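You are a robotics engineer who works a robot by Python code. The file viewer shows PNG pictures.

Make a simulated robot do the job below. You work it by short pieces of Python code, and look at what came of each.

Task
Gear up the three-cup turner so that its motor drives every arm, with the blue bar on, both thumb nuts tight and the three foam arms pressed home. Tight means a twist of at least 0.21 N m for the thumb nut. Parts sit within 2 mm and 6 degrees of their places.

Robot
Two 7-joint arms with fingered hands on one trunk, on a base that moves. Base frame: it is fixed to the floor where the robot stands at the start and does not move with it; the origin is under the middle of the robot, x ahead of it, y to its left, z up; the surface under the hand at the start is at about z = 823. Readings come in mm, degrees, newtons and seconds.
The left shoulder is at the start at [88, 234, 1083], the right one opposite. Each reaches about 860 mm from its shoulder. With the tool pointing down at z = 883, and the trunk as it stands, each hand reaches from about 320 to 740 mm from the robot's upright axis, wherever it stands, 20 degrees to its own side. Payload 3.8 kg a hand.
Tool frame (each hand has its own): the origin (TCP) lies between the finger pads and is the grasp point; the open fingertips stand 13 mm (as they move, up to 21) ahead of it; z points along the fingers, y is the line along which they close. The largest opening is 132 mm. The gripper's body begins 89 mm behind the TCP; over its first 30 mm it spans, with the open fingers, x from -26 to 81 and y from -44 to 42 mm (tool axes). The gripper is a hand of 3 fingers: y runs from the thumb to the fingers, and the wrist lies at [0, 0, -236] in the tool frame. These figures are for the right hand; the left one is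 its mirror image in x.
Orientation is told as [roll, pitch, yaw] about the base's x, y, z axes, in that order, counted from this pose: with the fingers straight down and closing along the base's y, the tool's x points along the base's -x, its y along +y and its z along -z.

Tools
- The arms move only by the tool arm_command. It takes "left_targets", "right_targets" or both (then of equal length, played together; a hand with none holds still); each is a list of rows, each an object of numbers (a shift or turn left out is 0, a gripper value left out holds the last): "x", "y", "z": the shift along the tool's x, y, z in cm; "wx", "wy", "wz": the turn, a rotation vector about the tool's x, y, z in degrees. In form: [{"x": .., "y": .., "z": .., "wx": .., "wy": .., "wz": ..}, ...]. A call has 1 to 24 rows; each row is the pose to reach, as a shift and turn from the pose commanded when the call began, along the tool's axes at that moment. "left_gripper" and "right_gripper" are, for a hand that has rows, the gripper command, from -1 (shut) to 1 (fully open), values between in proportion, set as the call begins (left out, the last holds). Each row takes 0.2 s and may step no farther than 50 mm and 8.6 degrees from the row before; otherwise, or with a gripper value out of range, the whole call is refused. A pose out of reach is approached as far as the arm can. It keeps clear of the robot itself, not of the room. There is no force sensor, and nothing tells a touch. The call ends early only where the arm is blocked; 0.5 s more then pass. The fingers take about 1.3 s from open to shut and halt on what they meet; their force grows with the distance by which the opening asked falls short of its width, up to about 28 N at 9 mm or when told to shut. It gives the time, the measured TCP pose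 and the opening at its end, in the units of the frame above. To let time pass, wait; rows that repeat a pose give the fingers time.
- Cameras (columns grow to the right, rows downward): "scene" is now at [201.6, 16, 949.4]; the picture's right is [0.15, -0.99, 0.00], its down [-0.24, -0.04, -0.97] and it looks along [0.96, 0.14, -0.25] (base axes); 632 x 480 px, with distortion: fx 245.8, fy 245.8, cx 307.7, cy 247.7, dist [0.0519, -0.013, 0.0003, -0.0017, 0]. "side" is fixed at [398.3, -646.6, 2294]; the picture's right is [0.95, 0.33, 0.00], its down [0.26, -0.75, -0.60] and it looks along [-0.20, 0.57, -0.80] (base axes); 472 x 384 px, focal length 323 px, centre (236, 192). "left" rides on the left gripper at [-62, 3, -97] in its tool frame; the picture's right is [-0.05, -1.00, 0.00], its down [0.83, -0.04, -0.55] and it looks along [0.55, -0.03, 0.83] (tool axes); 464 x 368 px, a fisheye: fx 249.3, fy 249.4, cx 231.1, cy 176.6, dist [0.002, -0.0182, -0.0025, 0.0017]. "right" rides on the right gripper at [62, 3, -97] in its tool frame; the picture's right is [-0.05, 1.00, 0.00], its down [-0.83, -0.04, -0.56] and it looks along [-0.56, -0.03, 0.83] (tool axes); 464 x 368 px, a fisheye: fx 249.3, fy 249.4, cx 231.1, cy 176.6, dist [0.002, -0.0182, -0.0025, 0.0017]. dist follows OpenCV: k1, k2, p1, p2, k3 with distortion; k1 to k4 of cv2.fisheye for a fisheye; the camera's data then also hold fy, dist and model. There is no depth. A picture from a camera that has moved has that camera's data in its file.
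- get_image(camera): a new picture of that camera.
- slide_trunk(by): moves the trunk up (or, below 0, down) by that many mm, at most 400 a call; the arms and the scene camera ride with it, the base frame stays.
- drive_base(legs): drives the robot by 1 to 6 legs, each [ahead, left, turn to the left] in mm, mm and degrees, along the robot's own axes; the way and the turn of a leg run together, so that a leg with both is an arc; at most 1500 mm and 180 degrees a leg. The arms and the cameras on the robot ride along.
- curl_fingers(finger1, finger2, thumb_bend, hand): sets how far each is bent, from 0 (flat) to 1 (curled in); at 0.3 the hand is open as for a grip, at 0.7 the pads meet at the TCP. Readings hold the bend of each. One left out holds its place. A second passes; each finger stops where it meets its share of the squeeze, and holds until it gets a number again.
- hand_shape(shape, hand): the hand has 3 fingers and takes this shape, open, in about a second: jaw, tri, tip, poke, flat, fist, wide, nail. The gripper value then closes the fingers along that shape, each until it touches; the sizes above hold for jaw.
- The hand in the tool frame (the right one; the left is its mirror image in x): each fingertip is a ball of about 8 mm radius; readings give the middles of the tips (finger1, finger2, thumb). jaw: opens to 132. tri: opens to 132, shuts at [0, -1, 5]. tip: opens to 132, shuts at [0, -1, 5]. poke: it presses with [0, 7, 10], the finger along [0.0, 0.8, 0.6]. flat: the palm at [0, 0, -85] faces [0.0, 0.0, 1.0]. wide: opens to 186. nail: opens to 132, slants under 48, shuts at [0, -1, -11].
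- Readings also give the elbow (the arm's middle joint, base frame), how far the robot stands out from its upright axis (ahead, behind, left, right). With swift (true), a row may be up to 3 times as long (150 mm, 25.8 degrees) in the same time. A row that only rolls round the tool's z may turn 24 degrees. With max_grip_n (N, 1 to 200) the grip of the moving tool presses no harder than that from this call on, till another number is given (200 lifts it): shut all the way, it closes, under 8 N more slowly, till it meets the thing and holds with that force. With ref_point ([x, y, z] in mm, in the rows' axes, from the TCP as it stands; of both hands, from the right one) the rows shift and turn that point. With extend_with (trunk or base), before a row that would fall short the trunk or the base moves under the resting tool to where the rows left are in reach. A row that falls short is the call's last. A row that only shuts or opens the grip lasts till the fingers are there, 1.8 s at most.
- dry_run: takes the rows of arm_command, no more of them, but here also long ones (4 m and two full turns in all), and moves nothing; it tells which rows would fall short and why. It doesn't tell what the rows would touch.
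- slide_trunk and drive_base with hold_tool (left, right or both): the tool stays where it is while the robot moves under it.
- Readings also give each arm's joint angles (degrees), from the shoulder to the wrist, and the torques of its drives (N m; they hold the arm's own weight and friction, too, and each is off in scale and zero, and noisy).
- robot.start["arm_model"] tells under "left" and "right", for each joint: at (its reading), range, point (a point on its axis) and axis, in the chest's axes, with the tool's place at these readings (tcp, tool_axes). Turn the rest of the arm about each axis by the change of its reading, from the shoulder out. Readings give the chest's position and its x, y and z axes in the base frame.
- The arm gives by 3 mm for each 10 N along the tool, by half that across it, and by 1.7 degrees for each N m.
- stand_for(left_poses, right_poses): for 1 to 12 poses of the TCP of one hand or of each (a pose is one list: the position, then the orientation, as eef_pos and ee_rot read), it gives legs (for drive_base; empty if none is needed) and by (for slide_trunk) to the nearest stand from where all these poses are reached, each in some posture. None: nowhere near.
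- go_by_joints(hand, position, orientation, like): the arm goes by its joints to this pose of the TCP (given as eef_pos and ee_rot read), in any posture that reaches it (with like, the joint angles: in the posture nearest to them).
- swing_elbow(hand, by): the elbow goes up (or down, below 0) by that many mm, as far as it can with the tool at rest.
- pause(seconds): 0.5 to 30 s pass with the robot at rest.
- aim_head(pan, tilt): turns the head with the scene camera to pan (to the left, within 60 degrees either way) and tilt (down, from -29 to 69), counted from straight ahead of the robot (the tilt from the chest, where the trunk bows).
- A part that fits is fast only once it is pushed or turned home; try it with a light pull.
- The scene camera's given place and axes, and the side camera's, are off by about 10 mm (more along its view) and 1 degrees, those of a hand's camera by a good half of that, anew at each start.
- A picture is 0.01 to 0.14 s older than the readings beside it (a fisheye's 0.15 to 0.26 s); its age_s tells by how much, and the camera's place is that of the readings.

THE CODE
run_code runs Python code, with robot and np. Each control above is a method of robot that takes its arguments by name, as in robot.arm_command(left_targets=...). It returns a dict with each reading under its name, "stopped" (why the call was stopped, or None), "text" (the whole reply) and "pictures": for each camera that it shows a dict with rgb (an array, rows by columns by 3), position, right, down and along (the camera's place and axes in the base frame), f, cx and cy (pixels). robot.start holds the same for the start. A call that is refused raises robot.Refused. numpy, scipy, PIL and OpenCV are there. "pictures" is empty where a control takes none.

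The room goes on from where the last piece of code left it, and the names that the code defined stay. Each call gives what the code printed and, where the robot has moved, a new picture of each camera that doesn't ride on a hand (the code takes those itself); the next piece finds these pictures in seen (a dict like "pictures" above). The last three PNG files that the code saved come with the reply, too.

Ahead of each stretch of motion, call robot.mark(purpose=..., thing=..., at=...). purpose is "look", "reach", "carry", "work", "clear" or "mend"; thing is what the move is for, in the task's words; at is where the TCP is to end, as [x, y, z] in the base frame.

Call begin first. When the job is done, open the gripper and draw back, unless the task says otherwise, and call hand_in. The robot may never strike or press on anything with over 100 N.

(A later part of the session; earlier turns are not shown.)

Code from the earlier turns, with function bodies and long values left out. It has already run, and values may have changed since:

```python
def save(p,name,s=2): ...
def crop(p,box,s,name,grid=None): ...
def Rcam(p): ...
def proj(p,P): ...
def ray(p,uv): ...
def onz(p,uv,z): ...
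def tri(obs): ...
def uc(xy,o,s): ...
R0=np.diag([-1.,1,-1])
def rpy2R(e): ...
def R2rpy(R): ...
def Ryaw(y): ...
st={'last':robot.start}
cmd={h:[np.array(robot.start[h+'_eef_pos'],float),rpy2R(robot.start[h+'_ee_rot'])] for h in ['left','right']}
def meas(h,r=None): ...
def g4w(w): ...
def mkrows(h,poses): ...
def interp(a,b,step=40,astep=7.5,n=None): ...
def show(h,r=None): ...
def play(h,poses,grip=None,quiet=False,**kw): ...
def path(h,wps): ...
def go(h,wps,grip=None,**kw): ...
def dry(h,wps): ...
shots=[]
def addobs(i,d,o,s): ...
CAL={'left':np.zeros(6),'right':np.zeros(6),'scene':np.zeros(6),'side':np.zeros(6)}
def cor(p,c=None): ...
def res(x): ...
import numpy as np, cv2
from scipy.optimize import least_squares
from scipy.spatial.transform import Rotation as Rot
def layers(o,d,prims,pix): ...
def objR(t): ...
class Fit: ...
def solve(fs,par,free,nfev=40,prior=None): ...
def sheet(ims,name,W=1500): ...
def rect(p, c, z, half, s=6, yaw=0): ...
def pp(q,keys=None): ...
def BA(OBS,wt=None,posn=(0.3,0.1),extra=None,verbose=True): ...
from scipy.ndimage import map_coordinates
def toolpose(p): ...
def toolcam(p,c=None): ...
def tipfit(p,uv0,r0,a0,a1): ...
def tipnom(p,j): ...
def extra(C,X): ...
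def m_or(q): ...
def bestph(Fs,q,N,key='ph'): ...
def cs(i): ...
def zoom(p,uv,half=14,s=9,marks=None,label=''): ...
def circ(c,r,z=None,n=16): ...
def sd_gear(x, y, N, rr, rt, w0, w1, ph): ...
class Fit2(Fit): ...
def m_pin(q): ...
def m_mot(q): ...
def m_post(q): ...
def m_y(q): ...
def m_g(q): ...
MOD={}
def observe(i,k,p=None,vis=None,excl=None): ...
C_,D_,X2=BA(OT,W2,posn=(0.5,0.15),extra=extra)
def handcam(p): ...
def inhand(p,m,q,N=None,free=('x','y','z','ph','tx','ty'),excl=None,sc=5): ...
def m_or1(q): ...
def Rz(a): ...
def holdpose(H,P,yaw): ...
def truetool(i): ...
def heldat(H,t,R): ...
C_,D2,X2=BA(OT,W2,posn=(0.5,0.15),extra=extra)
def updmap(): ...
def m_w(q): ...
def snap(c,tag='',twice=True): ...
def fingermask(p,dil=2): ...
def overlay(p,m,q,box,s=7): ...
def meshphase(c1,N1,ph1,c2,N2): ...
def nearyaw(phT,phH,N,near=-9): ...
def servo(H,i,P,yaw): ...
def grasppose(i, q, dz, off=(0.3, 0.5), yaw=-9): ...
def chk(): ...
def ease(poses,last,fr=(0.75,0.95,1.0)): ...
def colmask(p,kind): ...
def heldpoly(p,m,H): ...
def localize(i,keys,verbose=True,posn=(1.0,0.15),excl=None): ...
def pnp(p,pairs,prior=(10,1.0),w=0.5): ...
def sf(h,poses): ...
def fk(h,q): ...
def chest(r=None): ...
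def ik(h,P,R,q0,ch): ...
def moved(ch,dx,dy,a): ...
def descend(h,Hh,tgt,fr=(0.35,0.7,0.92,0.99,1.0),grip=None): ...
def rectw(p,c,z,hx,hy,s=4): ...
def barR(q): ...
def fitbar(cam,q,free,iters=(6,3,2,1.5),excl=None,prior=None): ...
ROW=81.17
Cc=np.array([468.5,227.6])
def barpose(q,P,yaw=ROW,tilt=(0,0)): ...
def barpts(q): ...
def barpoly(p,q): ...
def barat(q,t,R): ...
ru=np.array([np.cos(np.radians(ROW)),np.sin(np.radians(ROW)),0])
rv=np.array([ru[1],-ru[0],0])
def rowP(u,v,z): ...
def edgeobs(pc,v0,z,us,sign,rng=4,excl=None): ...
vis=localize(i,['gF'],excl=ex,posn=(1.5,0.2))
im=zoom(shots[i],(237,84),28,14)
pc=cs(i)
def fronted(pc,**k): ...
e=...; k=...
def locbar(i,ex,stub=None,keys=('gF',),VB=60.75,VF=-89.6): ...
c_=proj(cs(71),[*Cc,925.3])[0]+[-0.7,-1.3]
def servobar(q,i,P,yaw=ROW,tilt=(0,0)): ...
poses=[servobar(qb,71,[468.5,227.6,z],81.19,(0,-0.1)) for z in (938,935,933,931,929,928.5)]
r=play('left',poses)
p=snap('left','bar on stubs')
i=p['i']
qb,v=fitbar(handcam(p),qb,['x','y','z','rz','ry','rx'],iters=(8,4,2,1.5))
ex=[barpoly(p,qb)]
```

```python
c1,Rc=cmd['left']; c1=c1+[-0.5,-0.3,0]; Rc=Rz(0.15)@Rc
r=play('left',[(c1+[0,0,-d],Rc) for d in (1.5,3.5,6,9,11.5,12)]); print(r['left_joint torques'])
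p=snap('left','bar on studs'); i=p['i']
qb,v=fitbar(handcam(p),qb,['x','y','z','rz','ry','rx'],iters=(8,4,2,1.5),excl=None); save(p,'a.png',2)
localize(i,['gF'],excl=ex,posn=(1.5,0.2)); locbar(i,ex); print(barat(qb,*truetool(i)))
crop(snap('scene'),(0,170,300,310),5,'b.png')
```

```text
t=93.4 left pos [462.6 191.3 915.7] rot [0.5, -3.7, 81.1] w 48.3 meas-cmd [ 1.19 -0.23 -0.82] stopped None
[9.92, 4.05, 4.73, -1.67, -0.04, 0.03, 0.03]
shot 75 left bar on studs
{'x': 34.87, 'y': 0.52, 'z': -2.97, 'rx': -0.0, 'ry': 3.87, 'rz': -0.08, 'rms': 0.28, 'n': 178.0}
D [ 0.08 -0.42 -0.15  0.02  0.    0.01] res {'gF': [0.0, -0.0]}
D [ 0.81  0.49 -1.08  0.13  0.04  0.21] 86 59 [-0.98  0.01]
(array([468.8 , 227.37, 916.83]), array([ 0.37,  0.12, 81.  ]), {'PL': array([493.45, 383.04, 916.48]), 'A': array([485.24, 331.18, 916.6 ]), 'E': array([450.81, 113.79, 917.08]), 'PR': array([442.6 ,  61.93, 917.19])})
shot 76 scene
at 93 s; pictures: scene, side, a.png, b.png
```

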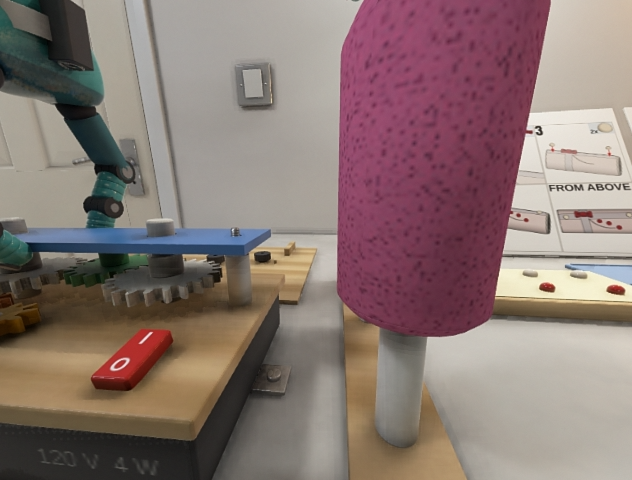

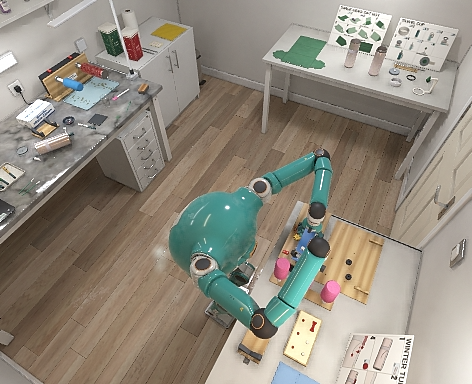

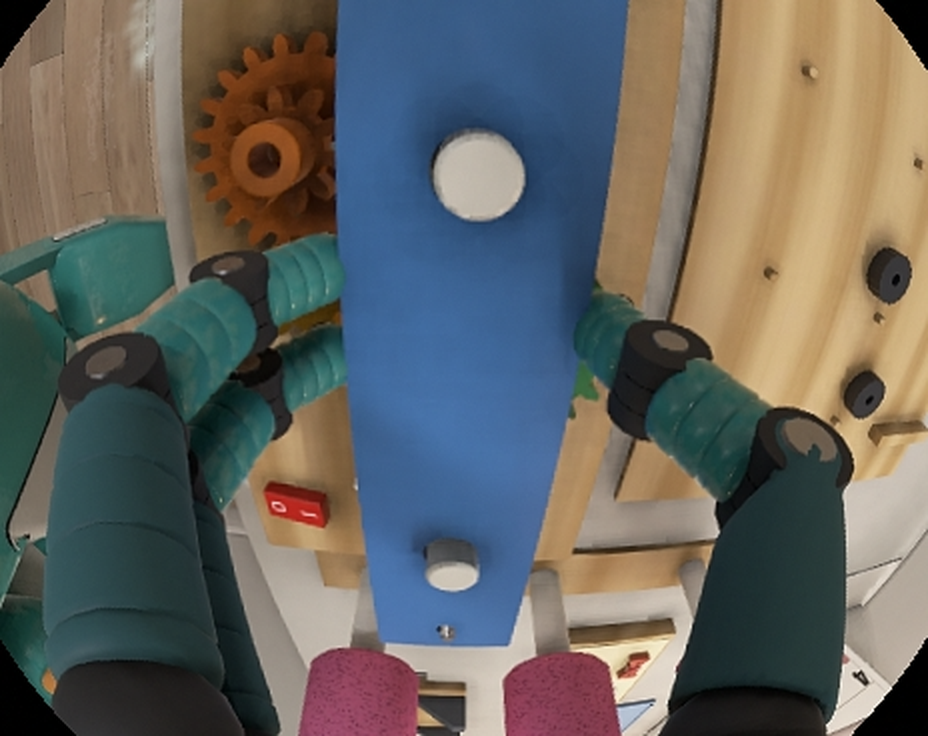

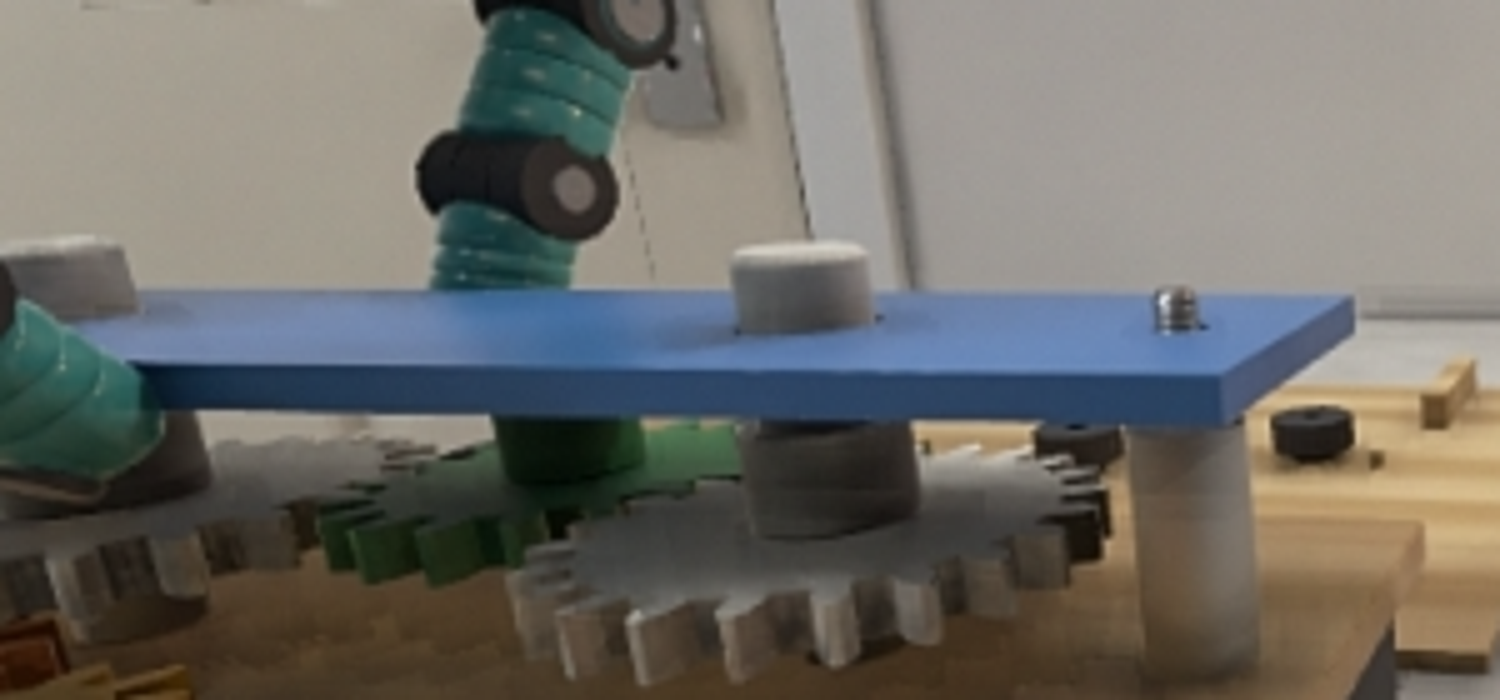

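```python
c1,Rc=cmd['left']
r=play('left',[(c1+[0,0,-d],Rc) for d in (3.5,6.5,8,8.4)]); print(r['left_joint torques'])
p=snap('left','bar seated'); i=p['i']
qb,v=fitbar(handcam(p),qb,['z','rz','ry'],iters=(4,2,1.5),excl=None); save(p,'a.png',2)
localize(i,['gF'],excl=ex,posn=(1.5,0.2)); locbar(i,ex); print(barat(qb,*truetool(i)))
crop(snap('scene'),(0,170,300,310),5,'b.png')
```

```text
t=94.5 left pos [462.  191.6 911.1] rot [0.3, -3.7, 81.3] w 48.3 meas-cmd [0.59 0.07 2.98] stopped None
[8.29, 3.05, 3.27, -1.77, -0.15, -0.26, 0.01]
shot 77 left bar seated
{'z': -2.2, 'ry': 3.57, 'rz': 0.01, 'rms': 0.36, 'n': 170.0}
D [-0.27 -1.02 -0.53  0.04 -0.02  0.01] res {'gF': [-0.0, -0.0]}
D [ 0.28 -0.65 -0.95  0.08  0.08  0.07] 85 60 [-1.1  -0.02]
(array([468.62, 227.39, 910.51]), array([ 0.28, -0.19, 81.09]), {'PL': array([493.02, 383.1 , 911.03]), 'A': array([484.89, 331.23, 910.86]), 'E': array([450.81, 113.78, 910.13]), 'PR': array([442.68,  61.91, 909.96])})
shot 78 scene
at 95 s; pictures: scene, side, a.png, b.png
```

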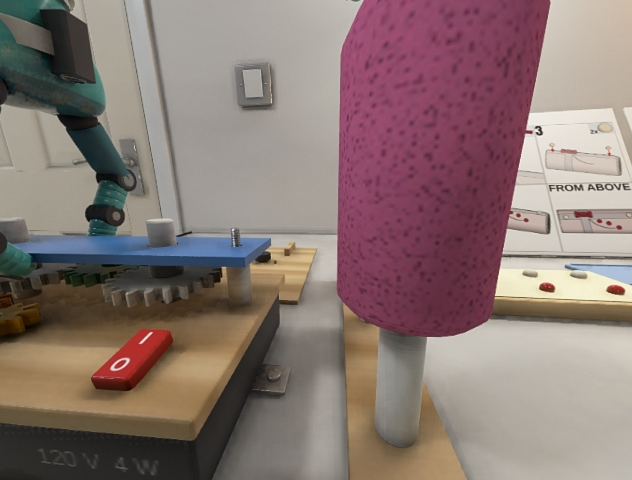

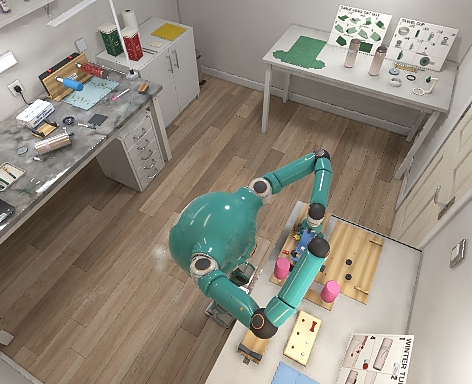

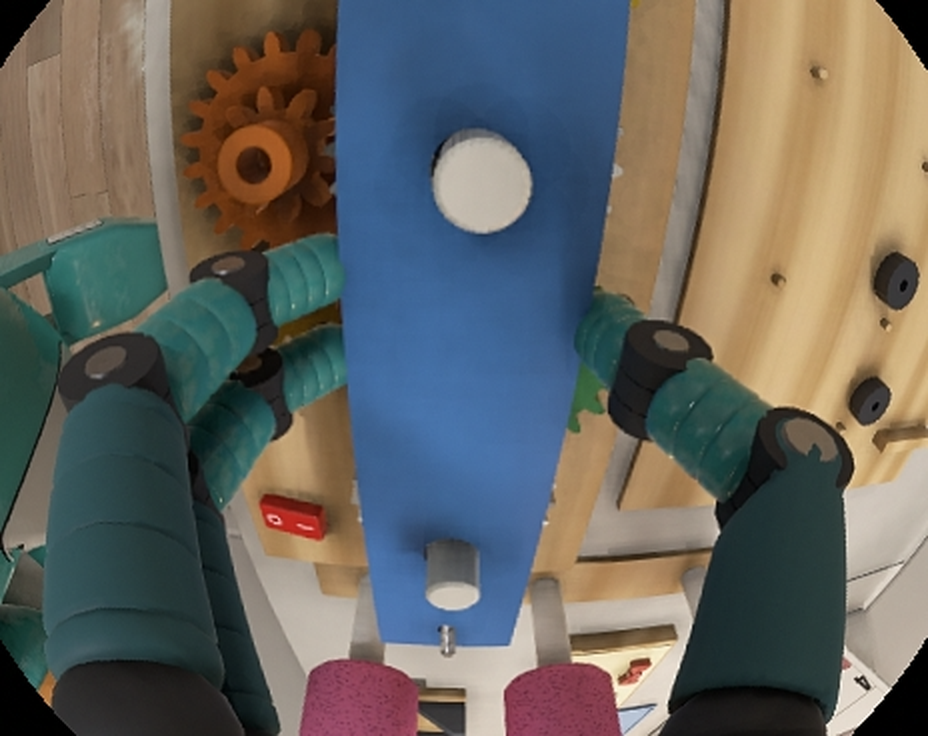

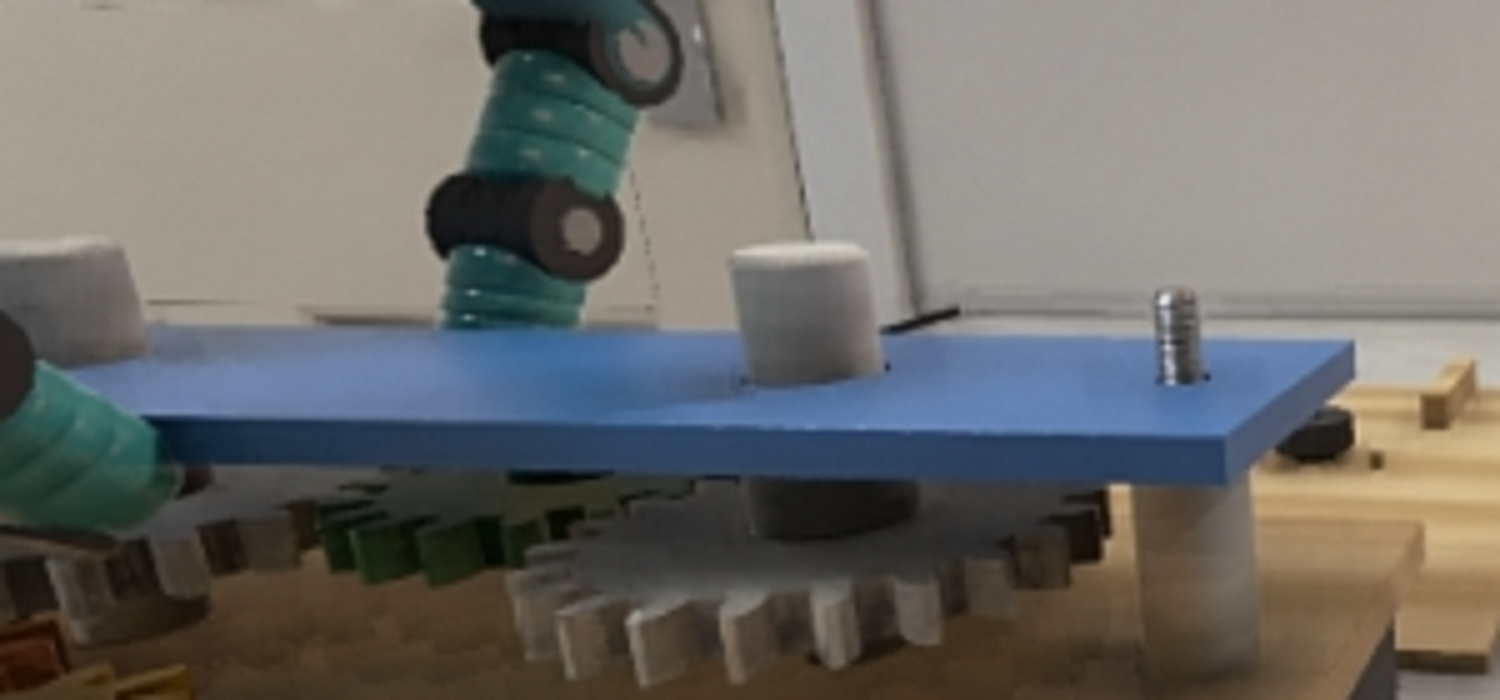

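```python
robot.mark(purpose='clear',thing='blue bar',at=[475,190,962])
c1,Rc=cmd['left']
Rm=Rot.from_euler('xyz',[0,-2,81],degrees=True).as_matrix()@R0
r=play('left',[(c1+[0,0,1.5],Rc),(c1+[0,0,2.5],Rc),(c1+[0,0,4],Rc),(c1+[0,0,16],Rc),(c1+[2,0,38],Rm),(c1+[10,-1,52],Ryaw(79)),(c1+[13,-1.5,54],Ryaw(78))],grip=g4w(68)); print(r['left_fingertips'])
p=snap('left','after bar'); save(p,'a.png',2)
ims=[]
for j,uv in [(50,(325,144)),(50,(412,131)),(66,(62,146)),(66,(124,245)),(57,(71,15)),(65,(102,113)),(44,(448,180)),(51,(355,165))]:
    ims.append(zoom(shots[j],uv,27,7,label=str(j)))
ims.append(zoom(shots[67],(262,256),14,13))
sheet(ims,'b.png',1600)
```

```text
t=96.4 left pos [475.5 189.8 963.4] rot [-0.1, -0.3, 78.3] w 68.0 meas-cmd [ 1.09 -0.23  1.28] stopped None
[[-12.0, 41.4, 6.5], [12.7, 41.4, 5.4], [0.3, -43.3, 4.2]]
shot 79 left after bar
at 96 s; pictures: scene, side, a.png, b.png
```

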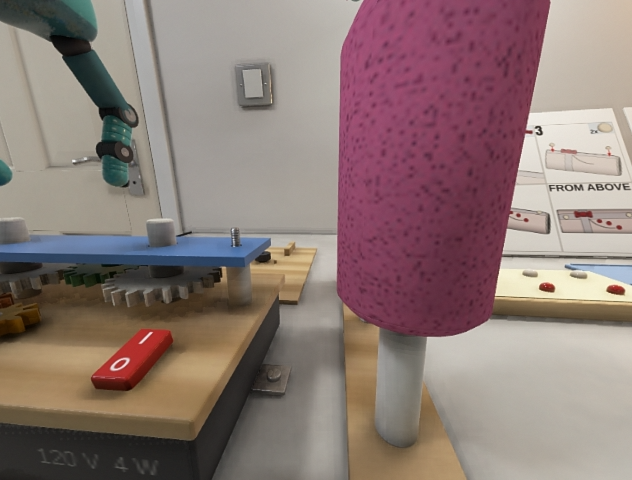

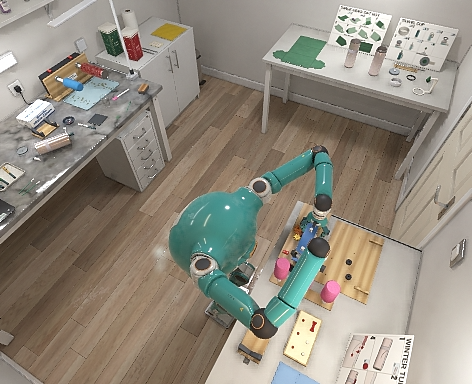

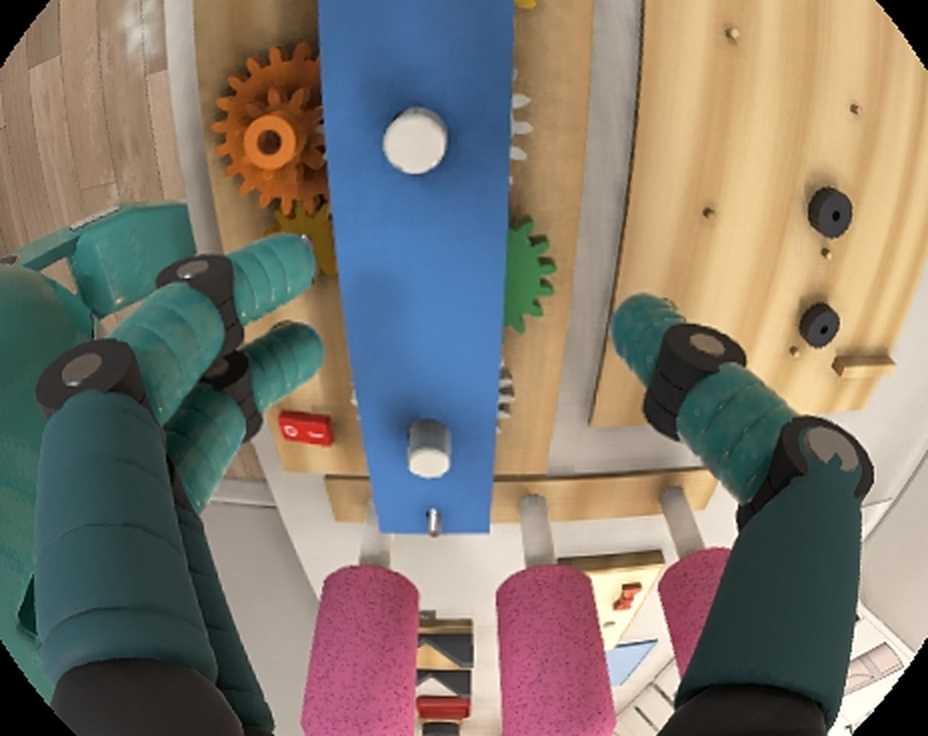

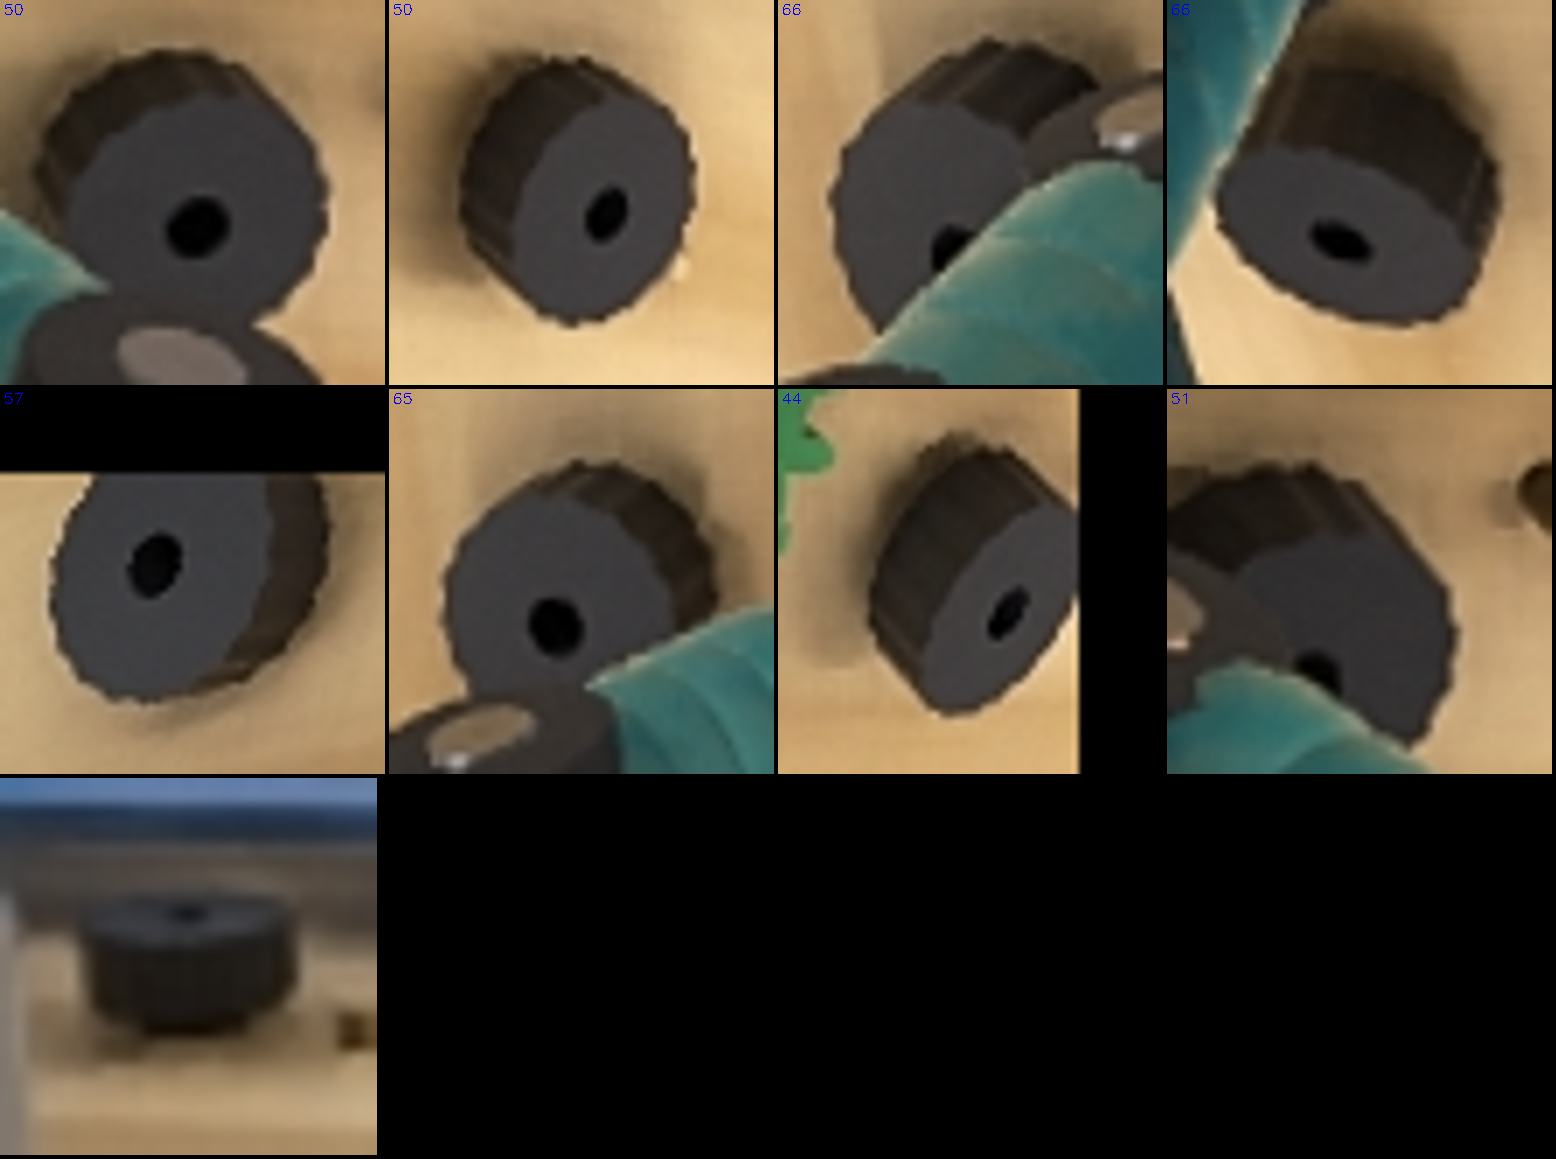

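```python
DARK=[True]; _fm2=fingermask
def fingermask(p,dil=2):
    if DARK[0]: return _fm2(p,dil)
    im=p['rgb'].astype(int); R_,G_,B_=im[...,0],im[...,1],im[...,2]
    teal=((G_-R_>12)&(B_-R_>8)&(B_-G_<22)).astype(np.uint8)
    teal=cv2.morphologyEx(cv2.morphologyEx(teal,cv2.MORPH_OPEN,np.ones((2,2),np.uint8)),cv2.MORPH_CLOSE,np.ones((5,5),np.uint8))
    return cv2.dilate(teal,np.ones((2*dil+1,2*dil+1),np.uint8))>0
DARK[0]=False
def m_n(q): return [('cyl',q['h1'],q['h2'],q['r']),('cyl',q['h2'],q['h2'],q['rb'])]
vis=localize(57,['gw3'],posn=(1.5,0.2)); vis=localize(20,['gw2','gy'],posn=(1.5,0.2))
QN={};ims=[]
for k,P,idx in [('n1',(680.3,163.5),(42,43,20,70)),('n2',(687,86.5),(42,50,57,70))]:
    q=dict(x=P[0],y=P[1],z=824,h1=4,h2=16,r=14,rb=3.3,blur=0.38); Fs=[Fit2(cs(j),m_n,q) for j in idx]
    q=solve(Fs,q,['x','y','h1','h2','r','rb']); pp(q); QN[k]=q; ims+=[F.vis(q,4) for F in Fs]
# foam arms
print('tube feet',[onz(cs(j),uc(uv,(0,0),s_),z)[0] for j,uv,s_,z in [(57,(1190,265),3,823),(61,(1222,222),3,823),(61,(1098,520),3,823),(64,(780,156),2,823),(64,(704,329),2,823)]])
sheet(ims,'a.png',1600); save(snap('right'),'b.png',3)
```

```text
D [ 1.15  0.03  0.01 -0.    0.05  0.01] res {'gw3': [0.0, 0.0]}
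D [-0.61  1.11  0.39 -0.06 -0.04  0.04] res {'gw2': [-0.0, 0.1], 'gy': [0.0, -0.1]}
{'x': 680.35, 'y': 161.34, 'z': 824.0, 'h1': 3.25, 'h2': 14.44, 'r': 13.78, 'rb': 3.14, 'blur': 0.38, 'rms': 15.78}
Traceback (most recent call last):
  File "code84", line 14, in <module>
    q=dict(x=P[0],y=P[1],z=824,h1=4,h2=16,r=14,rb=3.3,blur=0.38); Fs=[Fit2(cs(j),m_n,q) for j in idx]
                                                                      ~~~~^^^^^^^^^^^^^
  File "code19", line 11, in __init__
    super().__init__(*a,**k); s.u0,s.v0=s.u.min(),s.v.min(); s.sh=(s.v.max()-s.v0+1,s.u.max()-s.u0+1)
                                        ~~~~~~~^^
ValueError: zero-size array to reduction operation minimum which has no identity
at 96 s; pictures: none, as the robot has not moved
```

```python
for k,P,idx in [('n2',(687,86.5),(42,50,43,70))]:
    q=dict(x=P[0],y=P[1],z=824,h1=3.5,h2=14.5,r=13.8,rb=3.2,blur=0.38); Fs=[Fit2(cs(j),m_n,q) for j in (42,50,70)]
    q=solve(Fs,q,['x','y','h1','h2','r','rb']); pp(q); QN[k]=q; ims+=[F.vis(q,4) for F in Fs]
print('tube feet',[onz(cs(j),uc(uv,(0,0),s_),z)[0] for j,uv,s_,z in [(57,(1190,265),3,823),(61,(1222,222),3,823),(61,(1098,520),3,823),(64,(780,156),2,823),(64,(704,329),2,823)]])
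sheet(ims,'a.png',1600); p=snap('right'); iR=p['i']; save(p,'b.png',3)
```

```text
{'x': 688.31, 'y': 85.35, 'z': 824.0, 'h1': 3.31, 'h2': 14.46, 'r': 13.84, 'rb': 3.1, 'blur': 0.38, 'rms': 20.38}
tube feet [array([601.6 , -62.26, 823.  ]), array([491.99, -47.1 , 823.  ]), array([381.52, -29.79, 823.  ]), array([491.17, -49.46, 823.  ]), array([380.83, -31.37, 823.  ])]
shot 80 right
at 96 s; pictures: a.png, b.png
```

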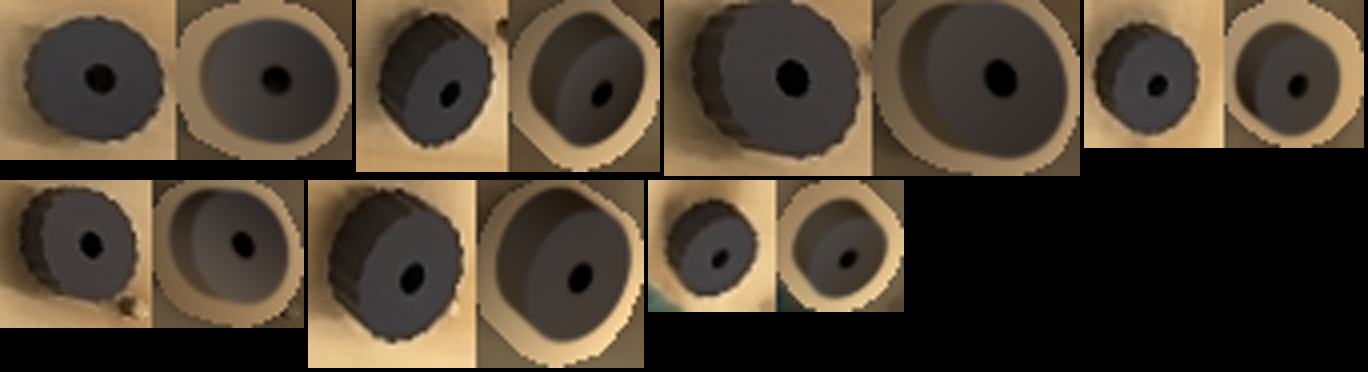

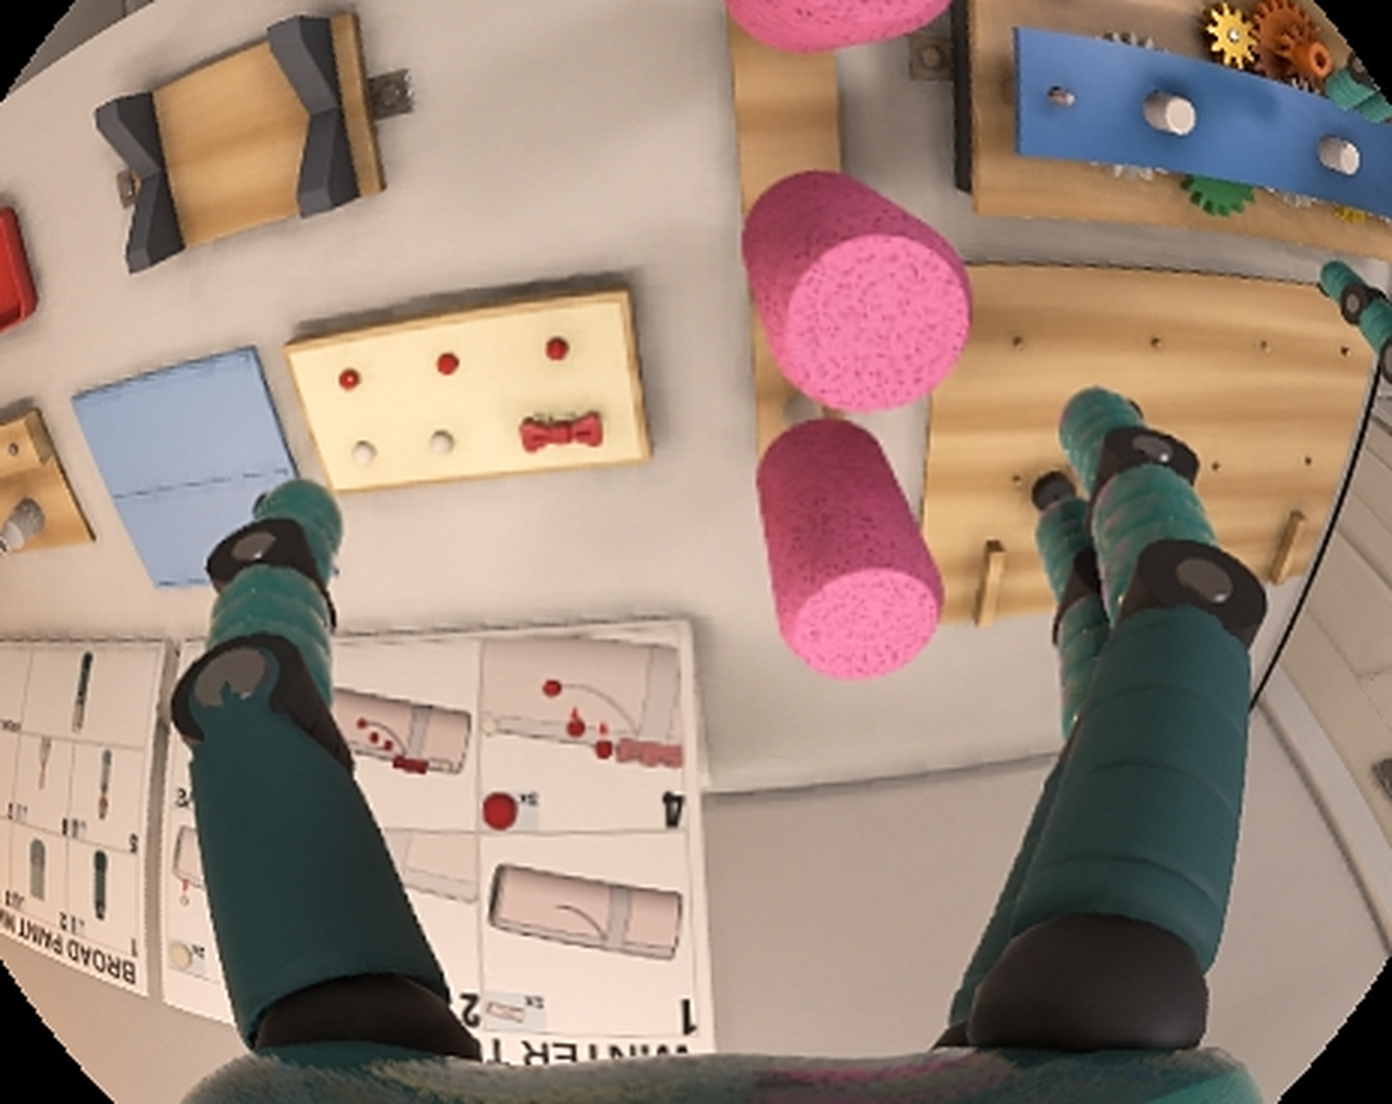

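```python
print(tri([(cs(1),uc((478,335),(0,0),2)),(cor(shots[iR]),uc((877,322),(0,0),3))]),tri([(cs(1),uc((459,487),(0,0),2)),(cor(shots[iR]),uc((865,625),(0,0),3))]))
for P in [(492.5,383.5,935),(442.6,62.2,935),(680,161,840)]:
    q,e,el=ik('left',np.array(P),Ryaw(0),np.array(st['last']['left_joint angles'])*[1,1,1,1,1,1,0],chest()); print(P,q.round(0),round(e,1))
robot.mark(purpose='reach',thing='thumb nut',at=[679,160,840])
ps=path('left',[((600,172,945),85,42),((676,160,895),90,36)]); ps=ease(ps,(np.array([679,160,878]),Ryaw(90)),(0.7,0.96,1.0)); print(len(ps))
r=play('left',ps,grip=g4w(42)); print(r['left_joint angles'],r['left_fingertips'])
p=snap('left','above n1'); i=p['i']; save(p,'a.png',2)
qn={**QN['n1'],'x':0,'y':0,'z':-54}
Hh,im=inhand(p,m_n,qn,free=('x','y','z')); sheet([im],'b.png')
```

```text
(array([ 488.18,  -48.1 , 1009.81]), [0.4, 0.4]) (array([ 601.6 ,  -63.24, 1001.49]), [0.7, 0.7])
(492.5, 383.5, 935) [110. 121. -78. 125. -72.  87. -49.] 0.0
(442.6, 62.2, 935) [120.  63. -70. 129. -73.  91.  15.] 0.0
(680, 161, 840) [106.  66. -77.  86. -86.  85. -35.] 0.0
10
t=98.7 left pos [679.8 161.1 879.1] rot [0.0, -0.3, 90.3] w 42.3 meas-cmd [0.8 1.1 1.1] stopped None
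[110.2, 66.5, -75.3, 86.1, -83.5, 89.6, 55.8] [[-11.9, 29.4, 5.2], [12.2, 29.2, 4.7], [0.3, -30.4, 4.2]]
shot 81 left above n1
{'x': -0.01, 'y': 1.52, 'z': -53.96, 'rms': 10.66}
at 99 s; pictures: scene, side, a.png, b.png
```

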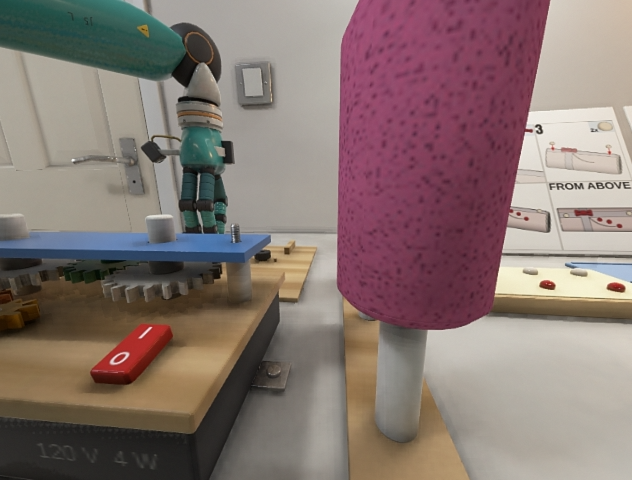

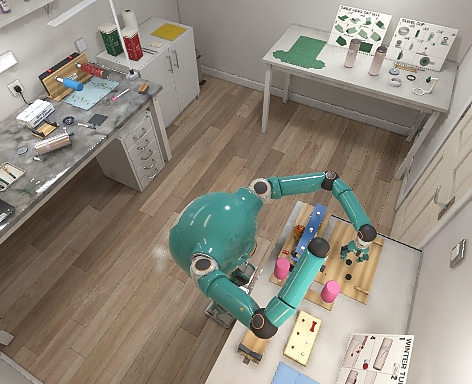

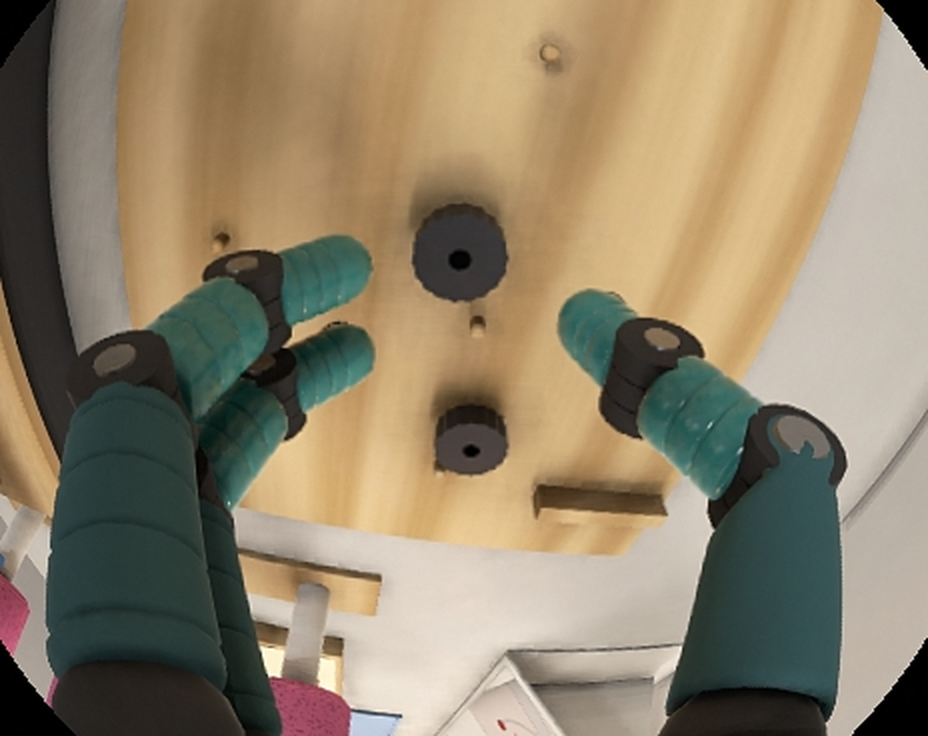

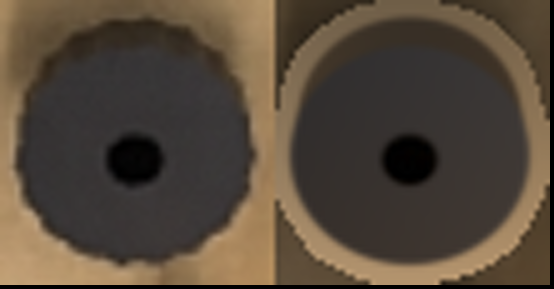

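```python
r=descend('left',Hh,(0.1,1.2,-15.9))
p=snap('left','at n1'); Hh,im=inhand(p,m_n,{**Hh,'y':1.2,'z':-16},free=('x','y','z')); save(p,'a.png',2)
```

```text
t=99.9 left pos [679.8 160.8 840.4] rot [0.0, -0.3, 90.3] w 42.3 meas-cmd [1.12 0.91 0.46] stopped None
shot 82 left at n1
{'x': 0.33, 'y': 1.25, 'z': -15.73, 'rms': 10.94}
at 100 s; pictures: scene, side, a.png
```

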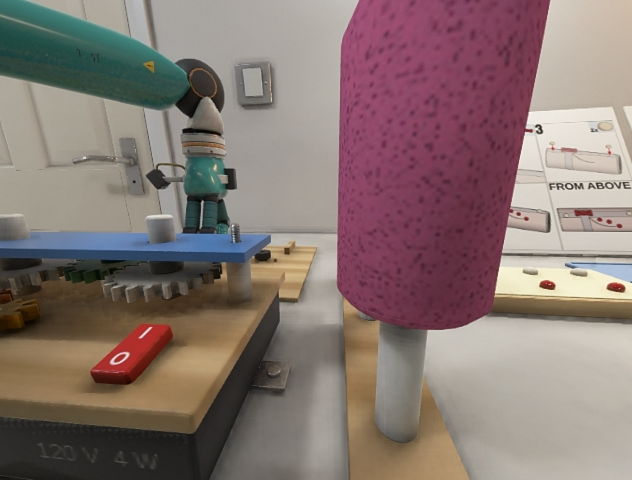

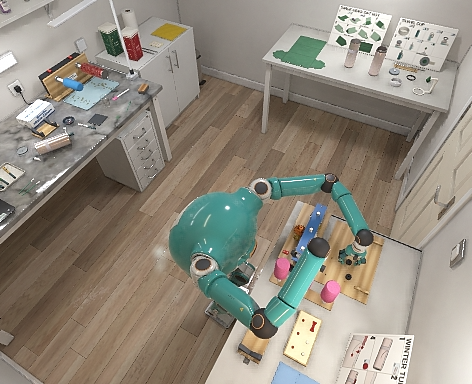

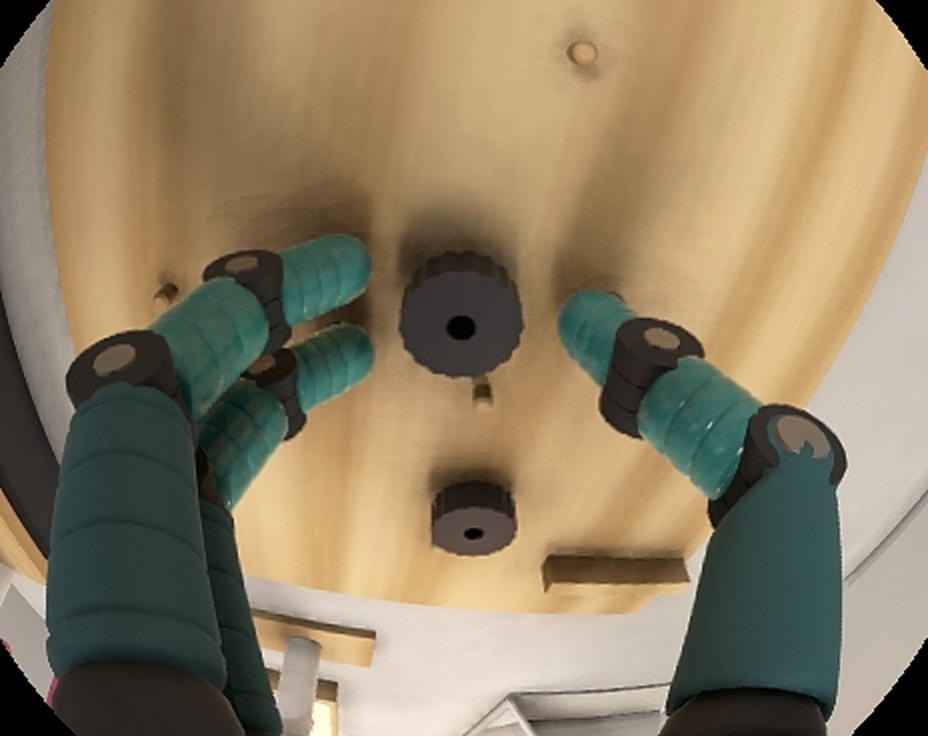

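```python
g,Rg=cmd['left']; g=g+[0,0,0.3]
r=play('left',[(g,Rg)],grip=-1,max_grip_n=18); print(r['left_fingertips'])
p=snap('left','gripped n1'); H,im=inhand(p,m_n,Hh); save(p,'a.png',2); sheet([im],'b.png')
```

```text
t=101.4 left pos [679.9 160.9 840.4] rot [0.0, -0.3, 90.3] w 20.4 meas-cmd [1.22 1.01 0.16] stopped None
[[-12.5, 17.9, 5.0], [12.2, 18.2, 5.0], [-0.1, -16.7, 2.7]]
shot 83 left gripped n1
Traceback (most recent call last):
  File "code88", line 4, in <module>
    p=snap('left','gripped n1'); H,im=inhand(p,m_n,Hh); save(p,'a.png',2); sheet([im],'b.png')
                                      ~~~~~~^^^^^^^^^^
  File "code22", line 25, in inhand
    q=solve(F,q,[k for k in free if k not in('tx','ty')]); F=Fit2(hc,m,q,excl=excl); q=solve(F,q,list(free))
  File "code10", line 86, in solve
    x0=np.array([par[k] for k in free],float)
                 ~~~^^^
KeyError: 'ph'
at 101 s; pictures: scene, side
```

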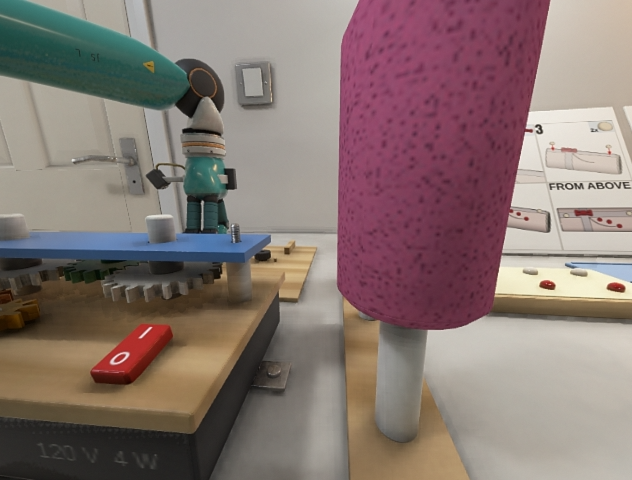

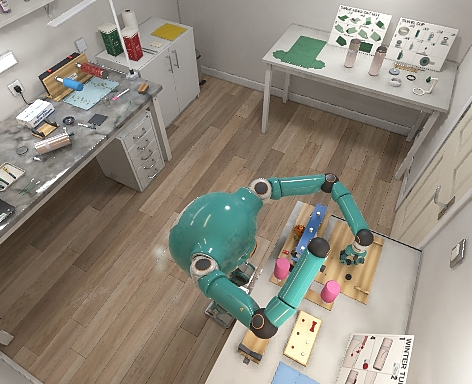

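```python
NF=('x','y','z','tx','ty')
H,im=inhand(p,m_n,Hh,free=NF)
robot.mark(purpose='carry',thing='thumb nut',at=[493,384,937])
TL=np.array([492.7,383.4]); off=np.array([-1.3,-1.2,0]); H0={**H,'tx':0,'ty':0}
a=holdpose(H0,[*TL,962],205); b=holdpose(H0,[*TL,952],205)
ps=path('left',[(g+[0,0,12],Rg,12),(g+[-4,5,50],97),((640,220,945),125),((540,335,980),182),(a[0]+off,a[1])])
ps=ease(ps,(b[0]+off,b[1]),(0.75,0.97,1.0)); print(len(ps))
r=play('left',ps); print(r['left_fingertips'],r['left_joint angles'],r['left joints allow a turn about the tool\'s z of'])
p=snap('left','over PL'); i=p['i']; save(p,'a.png',3)
H,im=inhand(p,m_n,H,free=NF); sheet([im],'b.png')
```

```text
{'x': 0.35, 'y': 2.42, 'z': -14.18, 'rms': 9.07, 'tx': -0.49, 'ty': 0.08}
21
t=105.9 left pos [491.  383.4 967.7] rot [-0.3, 0.0, -154.9] w 19.2 meas-cmd [ 0.31 -1.14  1.52] stopped None
[[-12.5, 17.9, 5.0], [12.2, 18.2, 5.0], [0.4, -16.8, 3.7]] [109.3, 121.2, -71.0, 123.3, -68.1, 92.6, 155.4] [330.0, -10.0]
shot 84 left over PL
{'x': -0.34, 'y': 2.61, 'z': -14.96, 'rms': 13.44, 'tx': -2.13, 'ty': 0.14}
at 106 s; pictures: scene, side, a.png, b.png
```

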